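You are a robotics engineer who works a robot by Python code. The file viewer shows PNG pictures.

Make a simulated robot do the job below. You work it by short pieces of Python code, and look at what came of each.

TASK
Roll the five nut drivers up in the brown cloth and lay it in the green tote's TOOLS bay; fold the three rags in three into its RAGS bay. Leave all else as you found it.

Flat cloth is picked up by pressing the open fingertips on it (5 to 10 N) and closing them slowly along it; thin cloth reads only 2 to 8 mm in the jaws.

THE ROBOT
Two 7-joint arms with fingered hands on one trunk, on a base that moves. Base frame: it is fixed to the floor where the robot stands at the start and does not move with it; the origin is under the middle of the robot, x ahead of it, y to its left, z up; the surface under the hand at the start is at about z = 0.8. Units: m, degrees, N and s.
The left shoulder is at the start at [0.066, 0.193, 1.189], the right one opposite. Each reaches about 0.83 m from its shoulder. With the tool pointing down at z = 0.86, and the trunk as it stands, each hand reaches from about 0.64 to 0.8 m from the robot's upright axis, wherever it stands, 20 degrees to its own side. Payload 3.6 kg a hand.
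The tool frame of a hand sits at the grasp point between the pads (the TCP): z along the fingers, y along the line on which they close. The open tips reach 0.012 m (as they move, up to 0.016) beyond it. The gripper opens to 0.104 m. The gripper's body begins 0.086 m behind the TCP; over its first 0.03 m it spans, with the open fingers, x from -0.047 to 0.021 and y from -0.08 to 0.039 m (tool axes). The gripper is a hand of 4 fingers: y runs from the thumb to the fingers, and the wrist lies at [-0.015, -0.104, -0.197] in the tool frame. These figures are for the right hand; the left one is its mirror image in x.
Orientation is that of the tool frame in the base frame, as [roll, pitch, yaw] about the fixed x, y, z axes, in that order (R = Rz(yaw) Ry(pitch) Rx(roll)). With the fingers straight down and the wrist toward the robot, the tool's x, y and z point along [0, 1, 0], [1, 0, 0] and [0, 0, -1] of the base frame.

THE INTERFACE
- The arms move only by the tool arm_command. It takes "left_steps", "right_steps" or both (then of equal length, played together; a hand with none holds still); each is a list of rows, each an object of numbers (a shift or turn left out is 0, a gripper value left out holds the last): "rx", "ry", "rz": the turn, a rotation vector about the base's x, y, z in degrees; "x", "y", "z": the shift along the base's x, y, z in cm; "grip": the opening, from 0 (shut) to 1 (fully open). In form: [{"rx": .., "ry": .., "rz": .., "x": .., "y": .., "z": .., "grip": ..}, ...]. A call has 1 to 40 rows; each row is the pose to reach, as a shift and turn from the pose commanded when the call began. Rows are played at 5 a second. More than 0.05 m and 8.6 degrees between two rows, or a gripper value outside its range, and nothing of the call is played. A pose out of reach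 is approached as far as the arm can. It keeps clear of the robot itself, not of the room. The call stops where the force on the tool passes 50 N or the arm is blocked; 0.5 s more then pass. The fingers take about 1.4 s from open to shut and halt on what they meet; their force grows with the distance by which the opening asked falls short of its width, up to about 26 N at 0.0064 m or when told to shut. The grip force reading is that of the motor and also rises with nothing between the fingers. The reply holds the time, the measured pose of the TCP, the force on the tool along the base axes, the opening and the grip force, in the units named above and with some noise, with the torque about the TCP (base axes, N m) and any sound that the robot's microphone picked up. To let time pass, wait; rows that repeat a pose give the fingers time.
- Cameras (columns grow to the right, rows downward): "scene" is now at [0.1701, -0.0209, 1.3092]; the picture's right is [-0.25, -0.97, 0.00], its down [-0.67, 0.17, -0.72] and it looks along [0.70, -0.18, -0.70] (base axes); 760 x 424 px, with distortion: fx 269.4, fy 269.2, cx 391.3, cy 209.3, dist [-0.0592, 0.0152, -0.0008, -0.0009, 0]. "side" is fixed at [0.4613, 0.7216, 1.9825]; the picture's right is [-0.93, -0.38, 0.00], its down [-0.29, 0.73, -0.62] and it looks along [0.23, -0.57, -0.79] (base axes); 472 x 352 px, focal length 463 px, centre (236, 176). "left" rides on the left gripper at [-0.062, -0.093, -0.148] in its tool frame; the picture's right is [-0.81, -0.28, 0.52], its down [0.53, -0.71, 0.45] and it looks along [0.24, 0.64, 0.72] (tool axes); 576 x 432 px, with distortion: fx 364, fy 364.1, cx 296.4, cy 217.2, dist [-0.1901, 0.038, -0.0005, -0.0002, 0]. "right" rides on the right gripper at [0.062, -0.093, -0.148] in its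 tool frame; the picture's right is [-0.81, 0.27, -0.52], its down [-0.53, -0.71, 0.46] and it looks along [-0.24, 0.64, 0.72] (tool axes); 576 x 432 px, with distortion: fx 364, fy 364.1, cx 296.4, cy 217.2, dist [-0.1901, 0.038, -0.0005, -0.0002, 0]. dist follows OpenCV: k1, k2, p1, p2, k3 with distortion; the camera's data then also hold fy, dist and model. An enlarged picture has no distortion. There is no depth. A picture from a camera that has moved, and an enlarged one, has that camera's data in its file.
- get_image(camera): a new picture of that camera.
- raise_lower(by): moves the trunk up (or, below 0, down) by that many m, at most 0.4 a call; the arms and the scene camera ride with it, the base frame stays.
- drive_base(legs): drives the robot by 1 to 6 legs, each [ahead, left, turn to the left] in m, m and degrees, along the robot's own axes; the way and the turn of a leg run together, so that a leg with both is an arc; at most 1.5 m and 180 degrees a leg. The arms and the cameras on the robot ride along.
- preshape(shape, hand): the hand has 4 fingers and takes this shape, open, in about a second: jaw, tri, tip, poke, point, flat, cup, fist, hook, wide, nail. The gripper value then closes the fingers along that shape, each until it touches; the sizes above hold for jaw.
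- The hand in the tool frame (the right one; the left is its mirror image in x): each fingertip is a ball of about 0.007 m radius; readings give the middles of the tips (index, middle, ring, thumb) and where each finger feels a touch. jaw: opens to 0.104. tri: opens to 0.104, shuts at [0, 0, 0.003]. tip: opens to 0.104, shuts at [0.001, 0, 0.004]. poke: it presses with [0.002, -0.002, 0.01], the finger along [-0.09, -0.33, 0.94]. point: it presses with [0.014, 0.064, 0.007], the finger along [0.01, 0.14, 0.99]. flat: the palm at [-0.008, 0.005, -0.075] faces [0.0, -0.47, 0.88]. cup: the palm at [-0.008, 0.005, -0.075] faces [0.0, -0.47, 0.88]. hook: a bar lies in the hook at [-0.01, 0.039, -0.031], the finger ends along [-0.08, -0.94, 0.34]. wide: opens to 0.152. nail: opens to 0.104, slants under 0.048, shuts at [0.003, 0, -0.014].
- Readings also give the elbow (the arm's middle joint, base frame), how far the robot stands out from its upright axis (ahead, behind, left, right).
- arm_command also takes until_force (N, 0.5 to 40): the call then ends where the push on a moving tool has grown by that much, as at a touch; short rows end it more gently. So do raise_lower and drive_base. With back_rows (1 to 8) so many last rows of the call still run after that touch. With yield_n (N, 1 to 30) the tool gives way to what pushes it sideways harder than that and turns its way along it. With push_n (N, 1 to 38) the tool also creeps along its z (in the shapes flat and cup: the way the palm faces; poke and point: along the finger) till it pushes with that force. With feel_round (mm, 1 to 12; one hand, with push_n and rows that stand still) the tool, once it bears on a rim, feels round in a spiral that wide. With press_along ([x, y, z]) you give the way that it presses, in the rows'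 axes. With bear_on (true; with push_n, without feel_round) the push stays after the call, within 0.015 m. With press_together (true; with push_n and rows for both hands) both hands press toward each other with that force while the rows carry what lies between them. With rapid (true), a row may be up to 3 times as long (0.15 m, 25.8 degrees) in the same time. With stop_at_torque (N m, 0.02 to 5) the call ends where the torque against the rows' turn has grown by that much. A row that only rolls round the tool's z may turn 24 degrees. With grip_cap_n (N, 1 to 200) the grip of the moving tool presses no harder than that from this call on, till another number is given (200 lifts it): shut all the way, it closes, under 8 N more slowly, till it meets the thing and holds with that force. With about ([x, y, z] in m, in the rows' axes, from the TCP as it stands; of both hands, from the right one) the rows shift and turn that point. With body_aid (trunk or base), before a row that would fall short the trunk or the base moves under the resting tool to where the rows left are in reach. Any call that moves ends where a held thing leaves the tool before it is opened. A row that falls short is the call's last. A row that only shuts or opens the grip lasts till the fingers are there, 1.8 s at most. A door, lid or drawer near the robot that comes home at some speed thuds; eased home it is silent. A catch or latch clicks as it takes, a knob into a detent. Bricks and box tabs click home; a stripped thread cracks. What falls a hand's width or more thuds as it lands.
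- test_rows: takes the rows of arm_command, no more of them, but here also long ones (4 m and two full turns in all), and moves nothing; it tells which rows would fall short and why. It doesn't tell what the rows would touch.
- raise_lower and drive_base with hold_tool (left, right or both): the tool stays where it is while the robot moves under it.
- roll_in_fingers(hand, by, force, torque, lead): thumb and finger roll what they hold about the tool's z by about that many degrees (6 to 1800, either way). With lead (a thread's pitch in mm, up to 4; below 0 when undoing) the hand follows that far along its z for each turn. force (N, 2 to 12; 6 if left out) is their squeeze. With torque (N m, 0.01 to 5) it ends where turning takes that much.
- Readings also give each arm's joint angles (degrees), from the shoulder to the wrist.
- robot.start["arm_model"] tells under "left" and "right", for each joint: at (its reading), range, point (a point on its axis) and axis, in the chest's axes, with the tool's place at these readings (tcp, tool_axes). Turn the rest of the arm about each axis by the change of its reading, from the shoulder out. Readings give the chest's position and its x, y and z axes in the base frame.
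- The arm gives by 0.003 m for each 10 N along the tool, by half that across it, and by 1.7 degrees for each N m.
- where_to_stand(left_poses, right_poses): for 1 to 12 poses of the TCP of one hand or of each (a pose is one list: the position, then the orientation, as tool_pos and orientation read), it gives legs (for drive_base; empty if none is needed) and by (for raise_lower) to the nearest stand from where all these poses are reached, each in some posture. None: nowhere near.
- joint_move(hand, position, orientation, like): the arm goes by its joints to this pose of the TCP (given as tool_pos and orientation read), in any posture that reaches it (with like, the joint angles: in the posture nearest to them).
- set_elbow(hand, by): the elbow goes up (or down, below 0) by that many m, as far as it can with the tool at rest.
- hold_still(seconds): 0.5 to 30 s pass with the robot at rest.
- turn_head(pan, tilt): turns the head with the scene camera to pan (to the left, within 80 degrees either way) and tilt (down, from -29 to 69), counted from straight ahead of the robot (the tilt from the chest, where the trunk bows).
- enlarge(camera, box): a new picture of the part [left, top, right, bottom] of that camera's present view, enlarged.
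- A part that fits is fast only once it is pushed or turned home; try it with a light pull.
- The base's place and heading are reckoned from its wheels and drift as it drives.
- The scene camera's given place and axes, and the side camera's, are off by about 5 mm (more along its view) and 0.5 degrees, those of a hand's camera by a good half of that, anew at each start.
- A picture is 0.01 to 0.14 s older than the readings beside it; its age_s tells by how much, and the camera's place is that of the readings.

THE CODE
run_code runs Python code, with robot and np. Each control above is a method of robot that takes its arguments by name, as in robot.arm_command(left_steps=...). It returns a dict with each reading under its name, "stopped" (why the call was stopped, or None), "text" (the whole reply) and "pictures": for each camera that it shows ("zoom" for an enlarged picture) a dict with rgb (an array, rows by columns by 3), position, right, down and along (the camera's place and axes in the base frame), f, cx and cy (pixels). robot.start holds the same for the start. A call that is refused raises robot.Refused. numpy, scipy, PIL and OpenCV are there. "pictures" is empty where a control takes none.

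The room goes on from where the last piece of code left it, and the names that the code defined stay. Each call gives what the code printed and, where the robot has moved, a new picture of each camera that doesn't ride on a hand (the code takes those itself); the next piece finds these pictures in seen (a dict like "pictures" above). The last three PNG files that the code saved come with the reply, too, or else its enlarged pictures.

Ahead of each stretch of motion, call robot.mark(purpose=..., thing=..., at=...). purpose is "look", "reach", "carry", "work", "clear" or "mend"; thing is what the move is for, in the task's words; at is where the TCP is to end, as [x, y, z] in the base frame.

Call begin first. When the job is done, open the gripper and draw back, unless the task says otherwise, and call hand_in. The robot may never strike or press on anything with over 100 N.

Request:
begin()

```text
The code runs in /workdir/runs/start0.
time_s: 0.0
left_tool_pos: [0.4332, 0.15, 0.964]
left_orientation: [179.9, -0.1, 90.1]
left_wrist_force: [0.0, 0.0, 0.0]
left_torque: [0.0, 0.0, 0.0]
left_gripper_width: 0.1037
left_grip_force: 0.1
left_shape: jaw
left_fingertips: [[-0.0062, 0.0577, 0.0033], [0.0107, 0.0593, 0.0034], [0.0281, 0.06, -0.0004], [-0.0006, -0.0592, 0.0022]]
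left_joint angles: [54.8, 30.9, -24.9, 139.0, 25.7, -114.3, 43.2]
left_elbow: [0.219, 0.342, 0.961]
right_tool_pos: [0.519, -0.2683, 1.0441]
right_orientation: [179.9, 0.0, 90.0]
right_wrist_force: [0.0, 0.0, 0.0]
right_torque: [0.0, 0.0, 0.0]
right_gripper_width: 0.1037
right_grip_force: 0.1
right_shape: jaw
right_fingertips: [[0.0066, 0.0576, 0.0032], [-0.0106, 0.0582, 0.0041], [-0.0291, 0.0588, -0.0006], [0.0003, -0.0592, 0.0014]]
right_joint angles: [83.8, -23.5, 39.2, 117.0, 145.9, 114.8, 129.8]
right_elbow: [0.325, -0.085, 1.05]
trunk travel left (down, up): [-0.421, 0.115]
robot x, y, heading: [0.0033, 0.0039, -0.0]
stands out: [0.6, 0.26, 0.42, 0.33]
chest position: [0.0479, 0.0, 1.1978]
chest axes: [[0.8958, 0.0, -0.4444], [0.0, 1.0, 0.0], [0.4444, 0.0, 0.8958]]
head pan, tilt: [-14.3, 44.1]
at 0 s; pictures: scene, side
```

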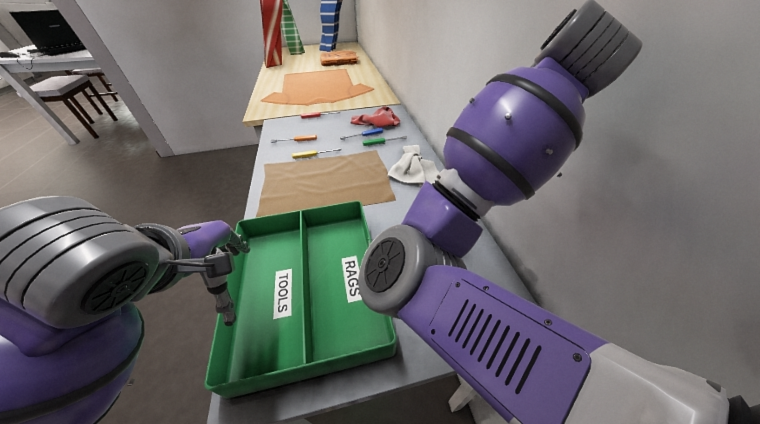

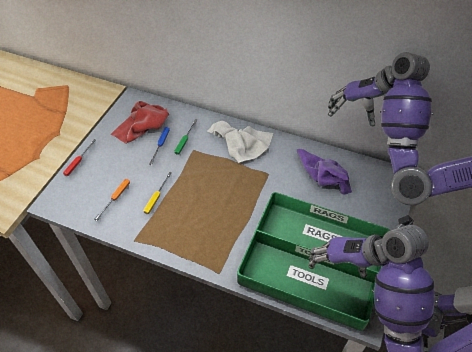

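```python
import json
print({k:v for k,v in robot.start.items() if k not in ('pictures','text')})
for k,p in robot.start['pictures'].items():
    print(k,{a:(b if a!='rgb' else b.shape) for a,b in p.items()})
r=robot.enlarge(camera='side',box=[20,70,250,290])
r2=robot.enlarge(camera='side',box=[180,110,410,340])
r3=robot.enlarge(camera='scene',box=[220,80,460,240])
```

```text
{'stopped': None, 'time_s': 0.0, 'left_tool_pos': [0.4332, 0.15, 0.964], 'left_orientation': [179.9, -0.1, 90.1], 'left_wrist_force': [0.0, 0.0, 0.0], 'left_torque': [0.0, 0.0, 0.0], 'left_gripper_width': 0.1037, 'left_grip_force': 0.1, 'left_shape': 'jaw', 'left_fingertips': [[-0.0062, 0.0577, 0.0033], [0.0107, 0.0593, 0.0034], [0.0281, 0.06, -0.0004], [-0.0006, -0.0592, 0.0022]], 'left_joint angles': [54.8, 30.9, -24.9, 139.0, 25.7, -114.3, 43.2], 'left_elbow': [0.219, 0.342, 0.961], 'right_tool_pos': [0.519, -0.2683, 1.0441], 'right_orientation': [179.9, 0.0, 90.0], 'right_wrist_force': [0.0, 0.0, 0.0], 'right_torque': [0.0, 0.0, 0.0], 'right_gripper_width': 0.1037, 'right_grip_force': 0.1, 'right_shape': 'jaw', 'right_fingertips': [[0.0066, 0.0576, 0.0032], [-0.0106, 0.0582, 0.0041], [-0.0291, 0.0588, -0.0006], [0.0003, -0.0592, 0.0014]], 'right_joint angles': [83.8, -23.5, 39.2, 117.0, 145.9, 114.8, 129.8], 'right_elbow': [0.325, -0.085, 1.05], 'trunk travel left (down, up)': [-0.421, 0.115], 'robot x, y, heading': [0.0033, 0.0039, -0.0], 'stands out': [0.6, 0.26, 0.42, 0.33], 'chest position': [0.0479, 0.0, 1.1978], 'chest axes': [[0.8958, 0.0, -0.4444], [0.0, 1.0, 0.0], [0.4444, 0.0, 0.8958]], 'head pan, tilt': [-14.3, 44.1], 'arm_model': {'left': {'at': [54.8, 30.94, -24.89, 139.03, 25.73, -114.34, 43.2], 'range': [[-66.0, 170.0], [-23.0, 147.0], [-147.0, 147.0], [2.0, 144.0], [-164.0, 164.0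], [-115.0, 115.0], [-172.0, 172.0]], 'point': [[0.02, 0.1246, 0.0], [0.02, 0.1926, 0.0], [0.0856, 0.2407, -0.0463], [0.2591, 0.3425, -0.1363], [0.2814, 0.2868, -0.0605], [0.2676, 0.1644, 0.0918], [0.3168, 0.1646, 0.0672]], 'axis': [[0.0, -1.0, 0.0], [0.5764, 0.0, 0.8172], [-0.7009, -0.5141, 0.4944], [0.1386, -0.7781, -0.6127], [0.0705, 0.6249, -0.7775], [-0.304, -0.7289, -0.6134], [-0.8946, -0.0028, 0.4468]], 'slides': [False, False, False, False, False, False, False], 'tcp': [0.449, 0.15, -0.0383], 'tool_axes': [[-0.0025, 1.0, 0.0013], [0.8952, 0.0017, 0.4456], [0.4456, 0.0023, -0.8952]]}, 'right': {'at': [83.75, -23.49, 39.15, 117.02, 145.9, 114.8, 129.84], 'range': [[-66.0, 170.0], [-23.0, 147.0], [-147.0, 147.0], [2.0, 144.0], [-164.0, 164.0], [-115.0, 115.0], [-172.0, 172.0]], 'point': [[0.02, -0.1246, 0.0], [0.02, -0.1926, 0.0], [0.1053, -0.1553, -0.0093], [0.3142, -0.0851, -0.0095], [0.3316, -0.1467, 0.063], [0.3088, -0.2832, 0.2016], [0.3581, -0.2832, 0.1771]], 'axis': [[0.0, -1.0, 0.0], [-0.1089, 0.0, -0.9941], [0.9117, 0.3986, -0.0998], [0.2385, -0.7112, -0.6613], [-0.1162, -0.6969, 0.7077], [0.3431, 0.6405, 0.6871], [0.8949, -0.0006, -0.4463]], 'slides': [False, False, False, False, False, False, False], 'tcp': [0.4903, -0.2683, 0.0717], 'tool_axes': [[0.0006, 1.0, -0.0001], [0.895, -0.0005, 0.4461], [0.4461, -0.0003, -0.895]]}}}
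scene {'position': array([ 0.1701, -0.0209,  1.3092]), 'right': array([-0.2467, -0.9691,  0.    ]), 'down': array([-0.6747,  0.1718, -0.7178]), 'along': array([ 0.6956, -0.1771, -0.6963]), 'f': 269.4, 'cx': 391.3, 'cy': 209.3, 'fy': 269.2, 'dist': array([-0.0592,  0.0152, -0.0008, -0.0009,  0.    ]), 'model': 'radial', 'age_s': 0.047, 'rgb': (424, 760, 3)}
right {'position': array([ 0.4267, -0.205 ,  1.1931]), 'right': array([ 0.2741, -0.8113,  0.5165]), 'down': array([-0.7133, -0.5317, -0.4567]), 'along': array([ 0.645 , -0.2432, -0.7244]), 'f': 364.0, 'cx': 296.4, 'cy': 217.2, 'fy': 364.1, 'dist': array([-0.1901,  0.038 , -0.0005, -0.0002,  0.    ]), 'model': 'radial', 'age_s': 0.036, 'rgb': (432, 576, 3)}
left {'position': array([0.3393, 0.087 , 1.1106]), 'right': array([-0.2738, -0.8088, -0.5205]), 'down': array([-0.7139,  0.5335, -0.4536]), 'along': array([ 0.6446,  0.2474, -0.7234]), 'f': 364.0, 'cx': 296.4, 'cy': 217.2, 'fy': 364.1, 'dist': array([-0.1901,  0.038 , -0.0005, -0.0002,  0.    ]), 'model': 'radial', 'age_s': 0.04, 'rgb': (432, 576, 3)}
side {'position': array([0.4613, 0.7216, 1.9825]), 'right': array([-0.927, -0.375,  0.   ]), 'down': array([-0.295 ,  0.7294, -0.6172]), 'along': array([ 0.2314, -0.5722, -0.7868]), 'f': 463.4, 'cx': 236.0, 'cy': 176.0, 'age_s': 0.018, 'rgb': (352, 472, 3)}
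at 0 s; pictures: 002_zoom.png, 003_zoom.png, 004_zoom.png
```

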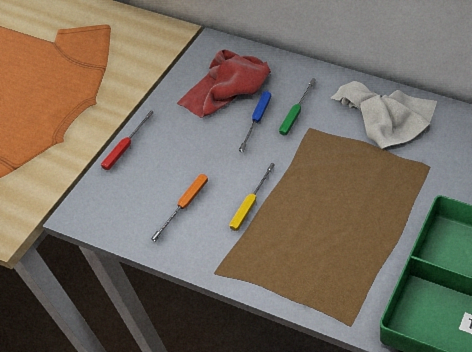

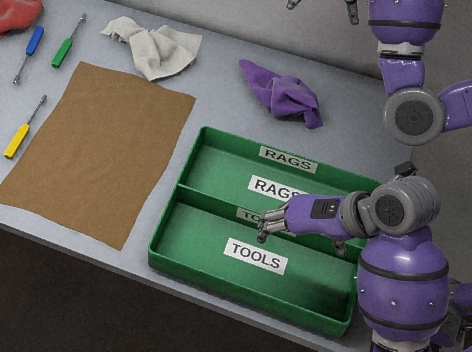

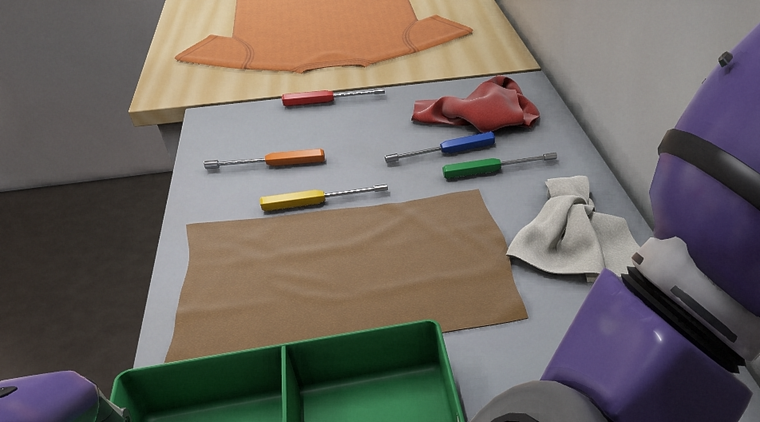

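```python
import cv2
from PIL import Image
def save(p,name,scale=1):
    a=p['rgb'] if isinstance(p,dict) else p
    if scale!=1: a=cv2.resize(a,None,fx=scale,fy=scale,interpolation=cv2.INTER_CUBIC)
    Image.fromarray(a).save(name)
def KD(p):
    K=np.array([[p['f'],0,p['cx']],[0,p.get('fy',p['f']),p['cy']],[0,0,1.]])
    d=np.array(p['dist'],float) if p.get('dist') is not None else np.zeros(5)
    return K,d
def Rc(p): return np.array([p['right'],p['down'],p['along']]).T
def ray(p,u,v):
    K,d=KD(p)
    n=cv2.undistortPointsIter(np.array([[[u,v]]],float),K,d,None,None,(3,100,1e-9))[0,0]
    r=Rc(p)@np.array([n[0],n[1],1.]); return r/np.linalg.norm(r)
def onz(p,u,v,z=0.8):
    r=ray(p,u,v); o=np.array(p['position']); return o+r*(z-o[2])/r[2]
def proj(p,X):
    X=np.atleast_2d(np.array(X,float)); K,d=KD(p)
    C=(X-np.array(p['position']))@Rc(p)
    uv,_=cv2.projectPoints(C,np.zeros(3),np.zeros(3),K,d); return uv[:,0,:]
def tri(obs):
    A=np.zeros((3,3));b=np.zeros(3)
    for p,u,v in obs:
        r=ray(p,u,v);M=np.eye(3)-np.outer(r,r);A+=M;b+=M@np.array(p['position'])
    X=np.linalg.solve(A,b)
    return X,[round(float(np.linalg.norm(np.cross(X-np.array(p['position']),ray(p,u,v)))),4) for p,u,v in obs]
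def ortho(p,x0,x1,y0,y1,z=0.8,res=0.001,grid=0.05):
    # top view: picture right = +x, up = +y
    xs=np.arange(x0,x1,res);ys=np.arange(y1,y0,-res)
    XX,YY=np.meshgrid(xs,ys)
    P=np.stack([XX.ravel(),YY.ravel(),np.full(XX.size,z)],1)
    C=(P-np.array(p['position']))@Rc(p);K,d=KD(p)
    zz=np.maximum(C[:,2],1e-3);x=C[:,0]/zz;y=C[:,1]/zz;r2=x*x+y*y
    k=1+d[0]*r2+d[1]*r2*r2
    xd=x*k+2*d[2]*x*y+d[3]*(r2+2*x*x);yd=y*k+d[2]*(r2+2*y*y)+2*d[3]*x*y
    u=(K[0,0]*xd+K[0,2]).reshape(XX.shape).astype(np.float32);v=(K[1,1]*yd+K[1,2]).reshape(XX.shape).astype(np.float32)
    u[(C[:,2]<=0.01).reshape(XX.shape)]=-10
    im=cv2.remap(p['rgb'],u,v,cv2.INTER_CUBIC)
    if grid:
        ov=im.copy()
        for gx in np.arange(np.ceil(x0/grid),np.floor(x1/grid)+1)*grid:
            c=int(round((gx-x0)/res));cv2.line(ov,(c,0),(c,im.shape[0]),(255,255,0),1)
        for gy in np.arange(np.ceil(y0/grid),np.floor(y1/grid)+1)*grid:
            c=int(round((y1-gy)/res));cv2.line(ov,(0,c),(im.shape[1],c),(255,255,0),1)
        im=cv2.addWeighted(im,0.75,ov,0.25,0)
        for gx in np.arange(np.ceil(x0/grid),np.floor(x1/grid)+1)*grid:
            c=int(round((gx-x0)/res));cv2.putText(im,'%.2f'%gx,(c-14,12),0,0.35,(255,255,255),1,cv2.LINE_AA)
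        for gy in np.arange(np.ceil(y0/grid),np.floor(y1/grid)+1)*grid:
            c=int(round((y1-gy)/res));cv2.putText(im,'%.2f'%gy,(0,c+4),0,0.35,(255,255,255),1,cv2.LINE_AA)
    return im
S0=robot.start['pictures']
zs=r3['pictures']['zoom'];za=r['pictures']['zoom'];zb=r2['pictures']['zoom']
print({a:b for a,b in zs.items() if a!='rgb'})
# cloth corners
for a,b in [((187,224),(215,274)),((479,190),(309,128)),((527,318),(430,167)),((186,108),(44,228)),((211,164),(155,238)),((385,189),(272,165))]:
    print(tri([(zs,*a),(za,*b)]))
save(S0['left'],'l.png');save(S0['right'],'r.png')
save(ortho(S0['side'],0.1,1.7,-0.6,0.4,res=0.00125,grid=0.1),'o.png')
```

```text
{'position': array([ 0.1701, -0.0209,  1.3092]), 'right': array([-0.2467, -0.9691,  0.    ]), 'down': array([-0.6747,  0.1718, -0.7178]), 'along': array([ 0.6956, -0.1771, -0.6963]), 'f': 688.5, 'cx': 516.3, 'cy': 340.9, 'age_s': 0.047}
(array([0.98829906, 0.20309751, 0.80569989]), [0.0034, 0.0034])
(array([ 0.98101933, -0.1780603 ,  0.80382222]), [0.0056, 0.0056])
(array([ 0.708698  , -0.17312859,  0.80711372]), [0.0051, 0.0051])
(array([1.34282039, 0.23519832, 0.8012538 ]), [0.003, 0.003])
(array([1.12842798, 0.18038622, 0.81083578]), [0.0038, 0.0038])
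(array([ 1.00314726, -0.05351845,  0.81200054]), [0.0065, 0.0065])
at 0 s; pictures: l.png, r.png, o.png
```

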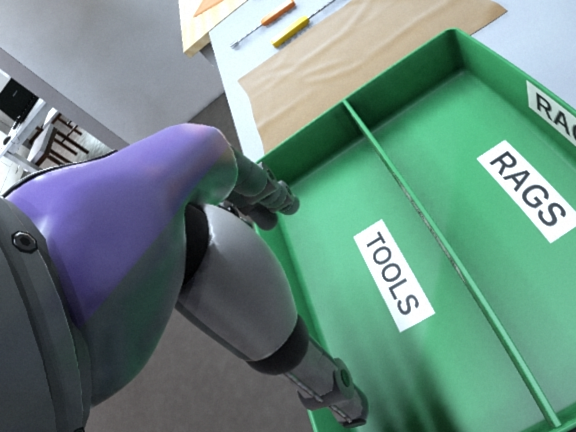

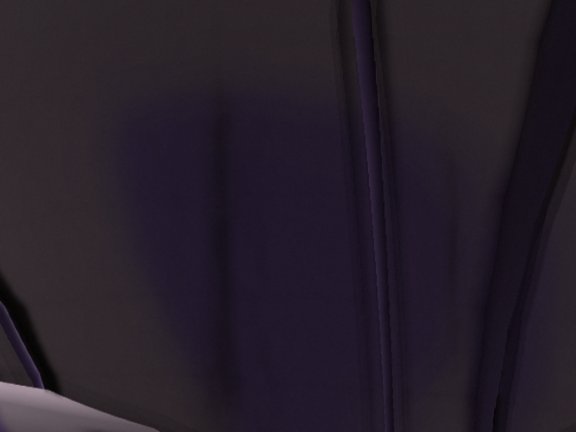

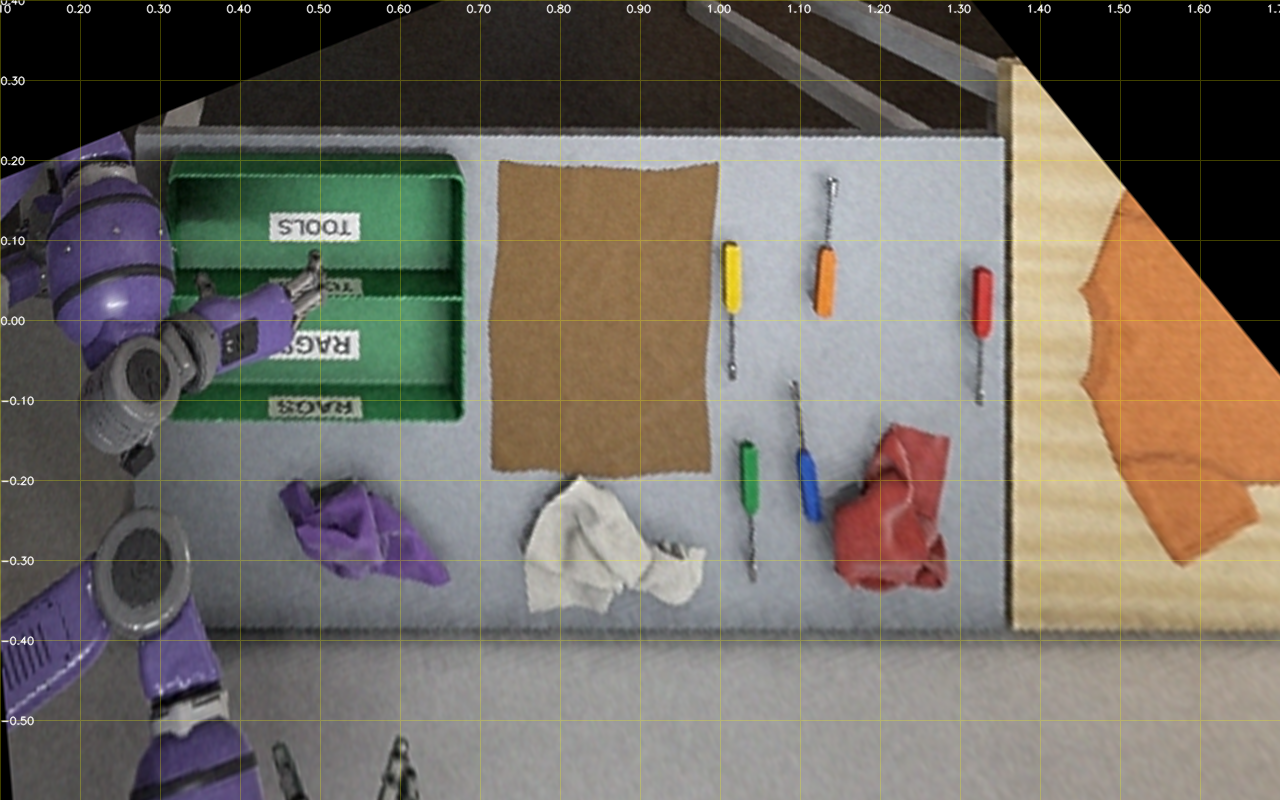

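```python
from scipy.spatial.transform import Rotation as Rot
from scipy.optimize import least_squares
AM=robot.start['arm_model']
def rotm(a,t):
    a=np.array(a,float);a/=np.linalg.norm(a);K=np.array([[0,-a[2],a[1]],[a[2],0,-a[0]],[-a[1],a[0],0]])
    return np.eye(3)+np.sin(t)*K+(1-np.cos(t))*K@K
def fk(h,q,full=False):
    m=AM[h];R=np.eye(3);t=np.zeros(3);pts=[];axs=[]
    for i in range(7):
        p=np.array(m['point'][i]);a=np.array(m['axis'][i])
        pts.append(R@p+t);axs.append(R@a)
        Ri=rotm(a,np.radians(q[i]-m['at'][i]));t=t+R@(p-Ri@p);R=R@Ri
    P=R@np.array(m['tcp'])+t;RR=R@np.array(m['tool_axes']).T
    return (P,RR,pts,axs) if full else (P,RR)
def ik(h,P,R,q0,it=60):
    lo,hi=np.array(AM[h]['range']).T;q=np.array(q0,float)
    for k in range(it):
        p,r,pts,axs=fk(h,q,True)
        e=np.r_[P-p,0.3*Rot.from_matrix(R@r.T).as_rotvec()]
        if np.linalg.norm(e)<3e-4:break
        J=np.array([np.r_[np.cross(a,p-pp),0.3*a] for a,pp in zip(axs,pts)]).T
        free=np.ones(7)
        for _ in range(3):
            Jf=J*free;dq=np.degrees(Jf.T@np.linalg.solve(Jf@Jf.T+1e-4*np.eye(6),e))
            bad=((q<=lo+1e-6)&(dq<0))|((q>=hi-1e-6)&(dq>0))
            if not bad.any():break
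            free[bad]=0
        s=np.abs(dq).max()
        if s>15:dq*=15/s
        q=np.clip(q+dq,lo,hi)
    return q,np.linalg.norm(e)
CP=np.array(robot.start['chest position']);CR=np.array(robot.start['chest axes']).T
R0=np.array([[0,1,0],[1,0,0],[0,0,-1.]]).T
for yaw in (0,-45,-90,):
  print('left hand yaw',yaw)
  for y in (0.4,0.3,0.2,0.1,0.0,-0.1):
    row=''
    for x in np.arange(0.3,0.86,0.05):
        P=CR.T@(np.array([x,y,0.805])-CP);R=CR.T@rotm([0,0,1],np.radians(yaw))@R0
        q,e=ik('left',P,R,[30,40,-20,90,20,-60,20])
        row+=' %4d'%q[5] if e<1e-3 else '    .'
    print(y,row)
print(np.round(np.arange(0.3,0.86,0.05),2))
print(robot.where_to_stand(left_poses=[[0.95,0.17,0.805,180,0,0],[0.95,-0.17,0.805,180,0,0]],right_poses=[[0.75,0.17,0.805,180,0,0],[0.75,-0.17,0.805,180,0,0]]))
```

```text
left hand yaw 0
0.4   -37  -42  -46  -51  -56  -58  -58  -55    .    .    .    .
0.3   -53  -58  -63  -65  -67  -67  -65  -61  -54    .    .    .
0.2     .  -77  -78  -78  -77  -75  -71  -66  -58    .    .    .
0.1     .  -89  -89  -87  -84  -80  -75  -69  -60    .    .    .
0.0   -95  -95  -94  -91  -87  -82  -76  -68  -55    .    .    .
-0.1   -98  -97  -94  -91  -86  -80  -73  -61    .    .    .    .
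left hand yaw -45
0.4   -44  -41  -41  -54  -61  -66  -69    .    .    .    .    .
0.3   -29  -15  -41  -51  -58  -62  -64  -64    .    .    .    .
0.2   -43  -49  -55  -59  -62  -63  -63  -62    .    .    .    .
0.1   -66  -68  -68  -68  -67  -66  -64  -61  -53    .    .    .
0.0   -80  -79  -77  -74  -71  -68  -64  -58    .    .    .    .
-0.1   -85  -82  -79  -76  -72  -67  -61  -51    .    .    .    .
left hand yaw -90
0.4   -53  -74  -83  -89  -93    .    .    .    .    .    .    .
0.3   -51  -65  -74  -80  -85  -88    .    .    .    .    .    .
0.2   -56  -65  -71  -76  -79  -82  -83    .    .    .    .    .
0.1   -65  -69  -72  -74  -76  -78  -78    .    .    .    .    .
0.0   -74  -73  -73  -74  -74  -74  -73    .    .    .    .    .
-0.1   -78  -76  -74  -73  -71  -70    .    .    .    .    .    .
[0.3  0.35 0.4  0.45 0.5  0.55 0.6  0.65 0.7  0.75 0.8  0.85]
{'stopped': None, 'text': 'legs: [[0.525, 0.45, 0.0], [0.0, 0.0, -60.0]]\nby: -0.2', 'legs': [[0.525, 0.45, 0.0], [0.0, 0.0, -60.0]], 'by': -0.2, 'pictures': {}}
at 0 s; pictures: scene, side
```

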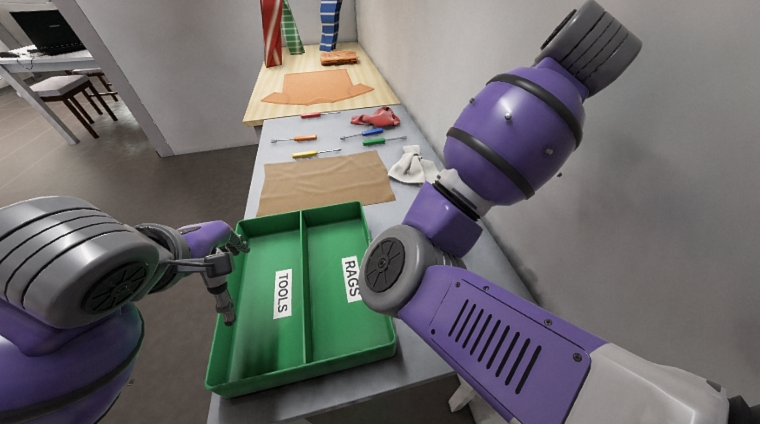

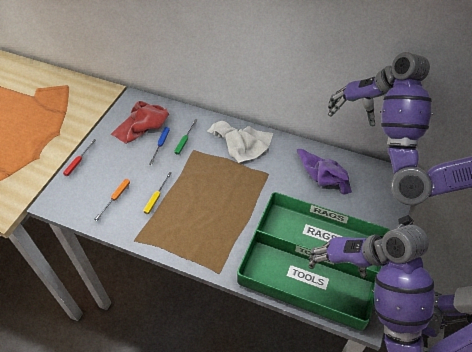

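```python
robot.mark(purpose='look',thing='the floor on the way to the side of the table',at=[0.4332,0.15,0.964])
r=robot.turn_head(pan=60,tilt=35)
print(r['text'])
```

```text
time_s: 1.9
left_tool_pos: [0.4332, 0.15, 0.964]
left_orientation: [179.9, -0.1, 90.1]
left_wrist_force: [-0.3, -0.4, 0.0]
left_torque: [0.06, -0.04, 0.02]
left_gripper_width: 0.1037
left_grip_force: 0.1
left_shape: jaw
left_fingertips: [[-0.0062, 0.0577, 0.0033], [0.0107, 0.0593, 0.0034], [0.0281, 0.06, -0.0004], [-0.0006, -0.0592, 0.0022]]
left_joint angles: [54.8, 30.9, -24.9, 139.0, 25.7, -114.3, 43.2]
left_elbow: [0.219, 0.342, 0.961]
right_tool_pos: [0.519, -0.2683, 1.0441]
right_orientation: [179.9, 0.0, 90.0]
right_wrist_force: [0.0, -0.1, 0.0]
right_torque: [0.01, 0.0, 0.0]
right_gripper_width: 0.1037
right_grip_force: 0.1
right_shape: jaw
right_fingertips: [[0.0066, 0.0576, 0.0032], [-0.0106, 0.0582, 0.0041], [-0.0291, 0.0588, -0.0006], [0.0003, -0.0592, 0.0014]]
right_joint angles: [83.7, -23.5, 39.2, 117.0, 145.9, 114.8, 129.8]
right_elbow: [0.325, -0.085, 1.05]
trunk travel left (down, up): [-0.421, 0.115]
robot x, y, heading: [0.0033, 0.0039, -0.0]
stands out: [0.6, 0.26, 0.42, 0.33]
chest position: [0.0479, 0.0, 1.1978]
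chest axes: [[0.8958, 0.0, -0.4444], [0.0, 1.0, 0.0], [0.4444, 0.0, 0.8958]]
head pan, tilt: [60.0, 34.9]
at 2 s; pictures: scene, side
```

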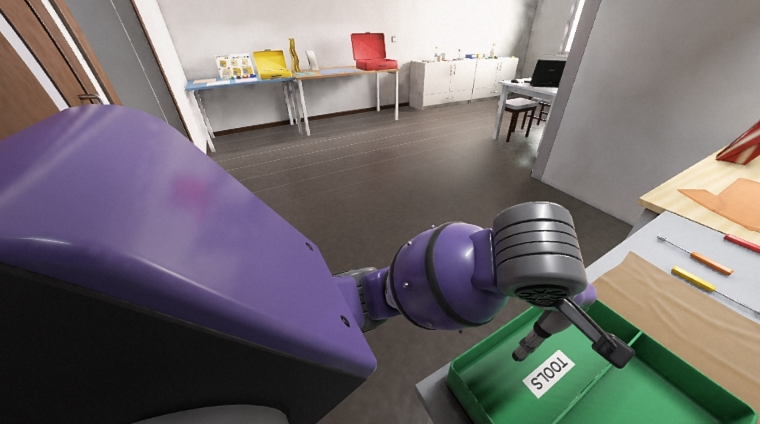

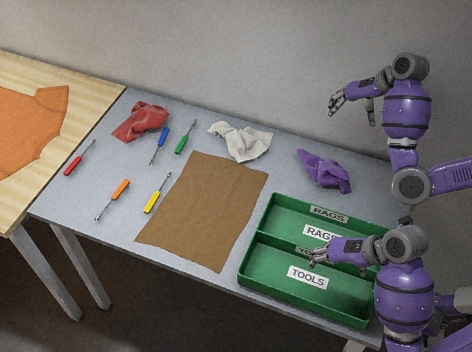

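```python
def brief(r,keys=None):
    out=[]
    for k in ['time_s','stopped','left_tool_pos','left_orientation','left_wrist_force','left_gripper_width','left_grip_force','left_joint angles','left_elbow','right_tool_pos','right_orientation','right_wrist_force','right_gripper_width','right_grip_force','right_joint angles','right_elbow','robot x, y, heading','chest position']:
        if k in r and (keys is None or not(k.startswith('left') or k.startswith('right')) or k.startswith(keys)): out.append('%s=%s'%(k,r[k]))
    print('; '.join(out))
robot.mark(purpose='reach',thing='the nut drivers and the brown cloth',at=[1.05,0.07,0.964])
r=robot.turn_head(pan=0,tilt=55)
r=robot.drive_base(legs=[[0,0.58,0],[0.90,0,0],[0,0,-90],[0.085,0,0]])
print(r['text'])
ST=r
```

```text
time_s: 18.4
left_tool_pos: [1.0609, 0.0603, 0.9637]
left_orientation: [180.0, -0.1, 1.0]
left_wrist_force: [-0.1, -0.4, -0.4]
left_torque: [0.02, -0.02, 0.0]
left_gripper_width: 0.1037
left_grip_force: 0.1
left_shape: jaw
left_fingertips: [[-0.0062, 0.0577, 0.0033], [0.0107, 0.0593, 0.0034], [0.0281, 0.06, -0.0004], [-0.0006, -0.0592, 0.0022]]
left_joint angles: [54.8, 30.9, -24.9, 139.0, 25.7, -114.3, 43.2]
left_elbow: [1.25, 0.278, 0.961]
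right_tool_pos: [0.644, -0.0324, 1.0437]
right_orientation: [179.9, 0.0, 0.9]
right_wrist_force: [0.0, -0.2, 0.1]
right_torque: [0.05, 0.01, 0.0]
right_gripper_width: 0.1037
right_grip_force: 0.1
right_shape: jaw
right_fingertips: [[0.0066, 0.0576, 0.0032], [-0.0106, 0.0582, 0.0041], [-0.0291, 0.0588, -0.0006], [0.0003, -0.0592, 0.0014]]
right_joint angles: [83.8, -23.5, 39.2, 117.0, 145.9, 114.8, 129.8]
right_elbow: [0.824, 0.165, 1.05]
trunk travel left (down, up): [-0.421, 0.115]
robot x, y, heading: [0.9076, 0.4904, -89.2]
stands out: [0.6, 0.26, 0.42, 0.33]
chest position: [0.9047, 0.4429, 1.1978]
chest axes: [[0.0145, -0.8954, -0.4451], [0.9999, 0.0162, 0.0], [0.0072, -0.4451, 0.8955]]
head pan, tilt: [0.0, 55.0]
at 18 s; pictures: scene, side
```

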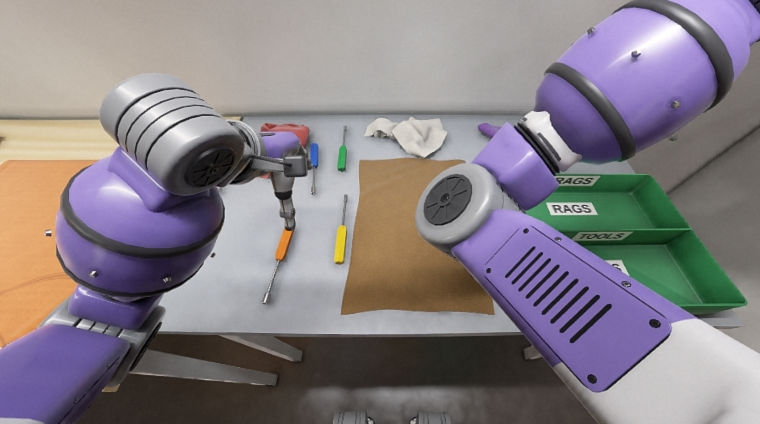

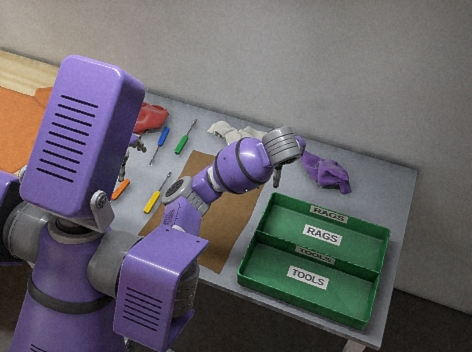

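```python
z1=robot.enlarge(camera='scene',box=[240,180,400,320])['pictures']['zoom']
z2=robot.enlarge(camera='scene',box=[250,105,460,205])['pictures']['zoom']
lc=robot.get_image(camera='left')['pictures']['left']
print({a:b for a,b in z1.items() if a!='rgb'},z1['rgb'].shape,z2['rgb'].shape)
save(z1,'a.png',2);save(z2,'b.png',2);save(lc,'c.png',2)
```

```text
{'position': array([0.9065, 0.3284, 1.2941]), 'right': array([-0.9999, -0.0161,  0.    ]), 'down': array([-0.0131,  0.819 , -0.5736]), 'along': array([ 0.0092, -0.5736, -0.8191]), 'f': 790.8, 'cx': 594.7, 'cy': 87.2, 'age_s': 0.022} (422, 760, 3) (422, 760, 3)
at 18 s; pictures: a.png, b.png, c.png
```

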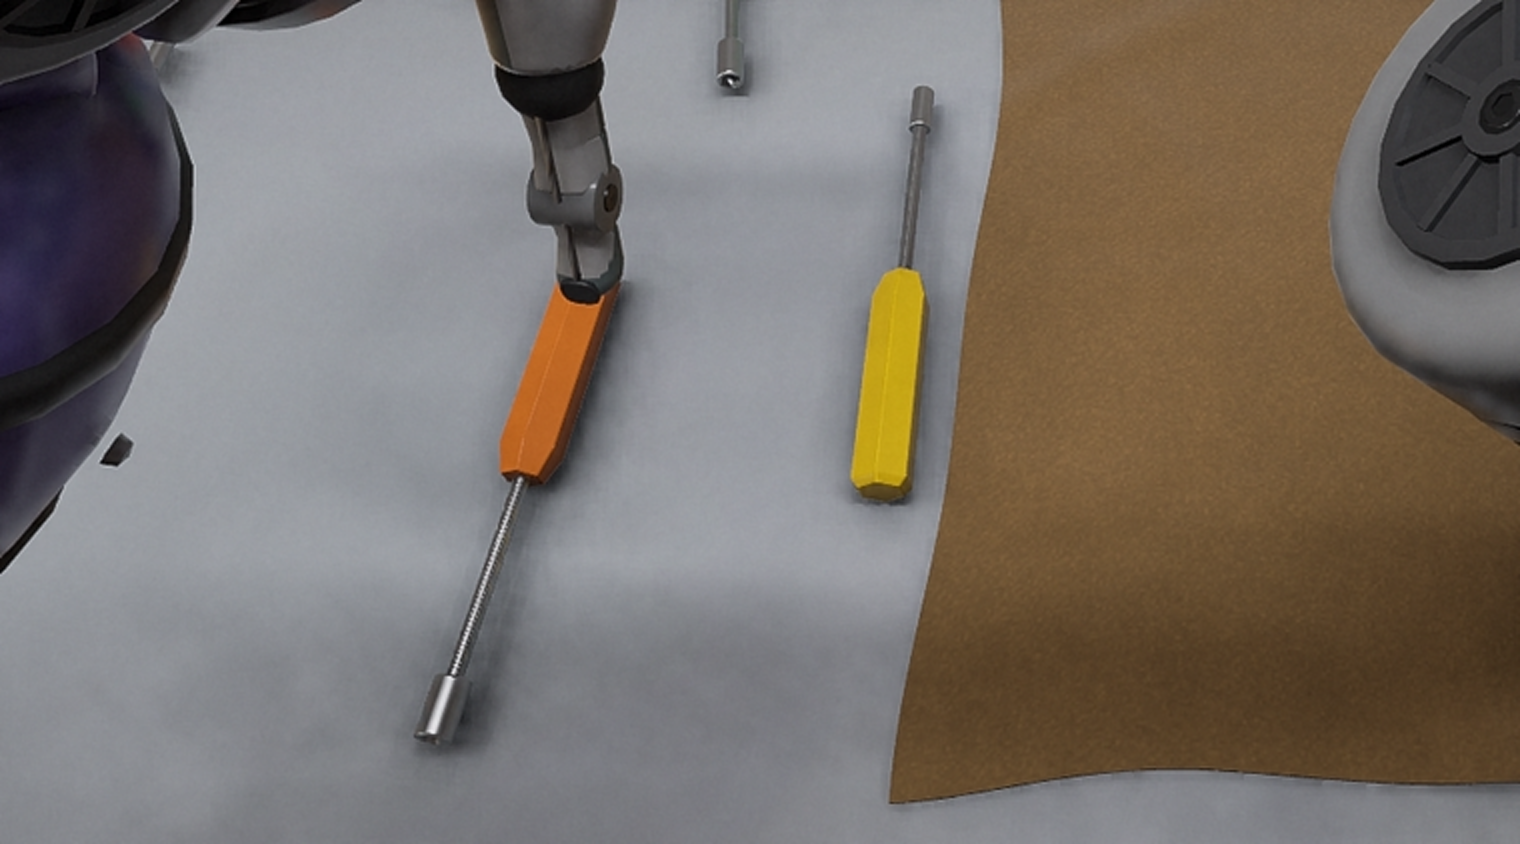

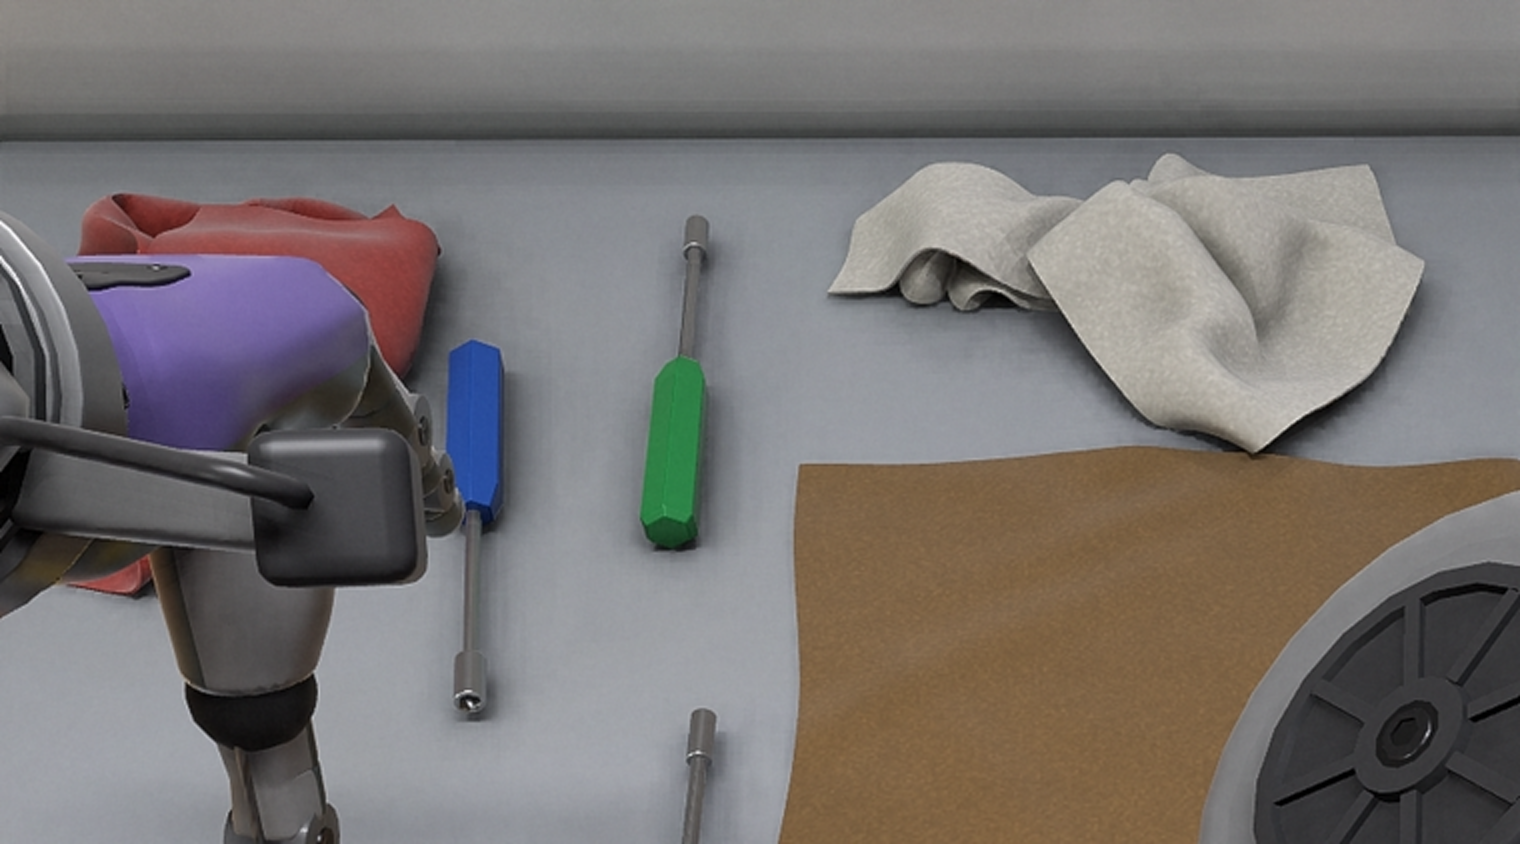

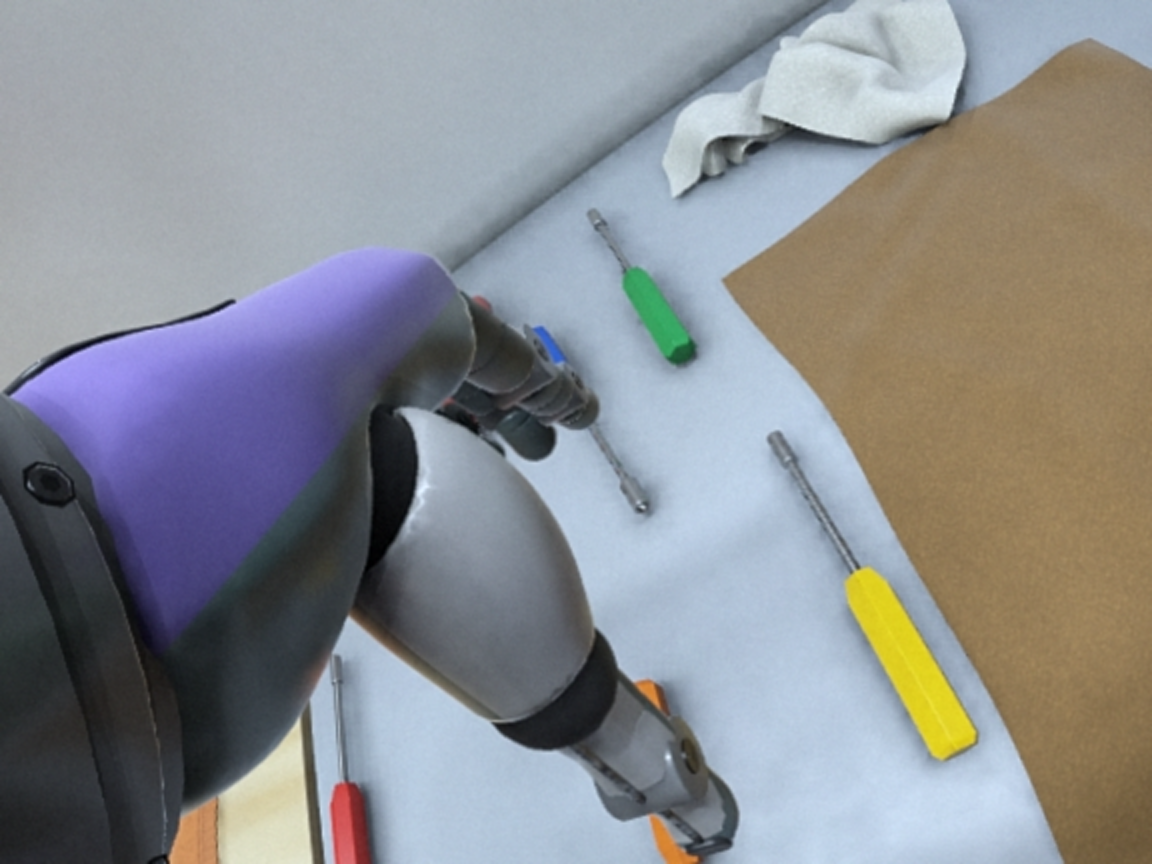

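```python
np.set_printoptions(precision=4,suppress=True,linewidth=160)
def h(u,v): return ((u+0.5)/2-0.5,(v+0.5)/2-0.5)
F={'cloth_farL':[(z2,*h(799,464)),(lc,*h(722,279))],
'white_cornerL':[(z2,*h(828,293)),(lc,*h(672,198))],
'yel_socket':[(z1,*h(921,108)),(lc,*h(782,449))],
'yel_neck':[(z1,*h(905,271)),(lc,*h(857,572))],
'yel_butt':[(z1,*h(882,492)),(lc,*h(958,745))],
'grn_socket':[(z2,*h(696,235)),(lc,*h(597,220))],
'grn_butt':[(z2,*h(669,530)),(lc,*h(682,353))],
'blu_socket':[(z2,*h(470,702)),(lc,*h(642,508))],
}
for k,o in F.items():
    X,e=tri(o);print(k,X,e,onz(*o[0],0.8 if 'c' in k[:1]+k[6:7] else 0.811),onz(*o[1],0.8 if 'c' in k[:1]+k[6:7] else 0.811))
for k,o in {'org_socket':(z1,*h(443,707)),'org_neck':(z1,*h(521,478)),'org_butt':(z1,*h(592,290)),'blu_butt':(z2,*h(476,355)),'blu_neck':(z2,*h(475,515)),'grn_neck':(z2,*h(686,360)),'red_sock':(lc,*h(336,670)),'red_neck':(lc,*h(345,787))}.items(): print(k,onz(*o,0.811))
print(onz(z1,*h(890,803)),onz(z1,*h(854,460),0.811),onz(z1,*h(912,460),0.811))
sc=seen['scene']
print(onz(sc,493,314),onz(sc,380,333),onz(sc,380,115))
save(ortho(sc,0.25,1.5,-0.42,0.3,res=0.001,grid=0.05)[::1,::1],'o.png')
```

```text
cloth_farL [ 0.9943 -0.1589  0.8123] [0.0002, 0.0002] [ 0.9966 -0.1716  0.8   ] [ 0.9943 -0.1714  0.8   ]
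white_cornerL [ 0.9921 -0.2572  0.8067] [0.0002, 0.0002] [ 0.9932 -0.2651  0.8   ] [ 0.9921 -0.2665  0.8   ]
yel_socket [ 1.0133 -0.0327  0.8208] [0.0005, 0.0005] [ 1.0182 -0.048   0.8   ] [ 1.0143 -0.0465  0.8   ]
yel_neck [1.0117 0.035  0.8143] [0.001, 0.001] [1.0156 0.027  0.8   ] [1.0118 0.0287 0.8   ]
yel_butt [1.0105 0.1136 0.8028] [0.0022, 0.0022] [1.0106 0.1183 0.811 ] [1.0082 0.1136 0.811 ]
grn_socket [ 1.0457 -0.2893  0.8064] [0.0013, 0.0013] [ 1.0486 -0.2992  0.8   ] [ 1.0458 -0.2967  0.8   ]
grn_butt [ 1.0338 -0.118   0.8216] [0.0, 0.0] [ 1.0367 -0.128   0.811 ] [ 1.0352 -0.1278  0.811 ]
blu_socket [ 1.089  -0.0483  0.8158] [0.0007, 0.0007] [ 1.0956 -0.0603  0.8   ] [ 1.0935 -0.0595  0.8   ]
org_socket [1.1342 0.1898 0.811 ]
org_neck [1.1299 0.1153 0.811 ]
org_butt [1.1233 0.0434 0.811 ]
blu_butt [ 1.1191 -0.2151  0.811 ]
blu_neck [ 1.1047 -0.134   0.811 ]
grn_neck [ 1.0409 -0.2136  0.811 ]
red_sock [ 1.3155 -0.0621  0.811 ]
red_neck [1.3164 0.0129 0.811 ]
[0.9979 0.2126 0.8   ] [1.0213 0.1071 0.811 ] [1.0021 0.1068 0.811 ]
[0.7268 0.2079 0.8   ] [0.9271 0.2413 0.8   ] [ 0.9513 -0.3617  0.8   ]
at 18 s; pictures: o.png
```

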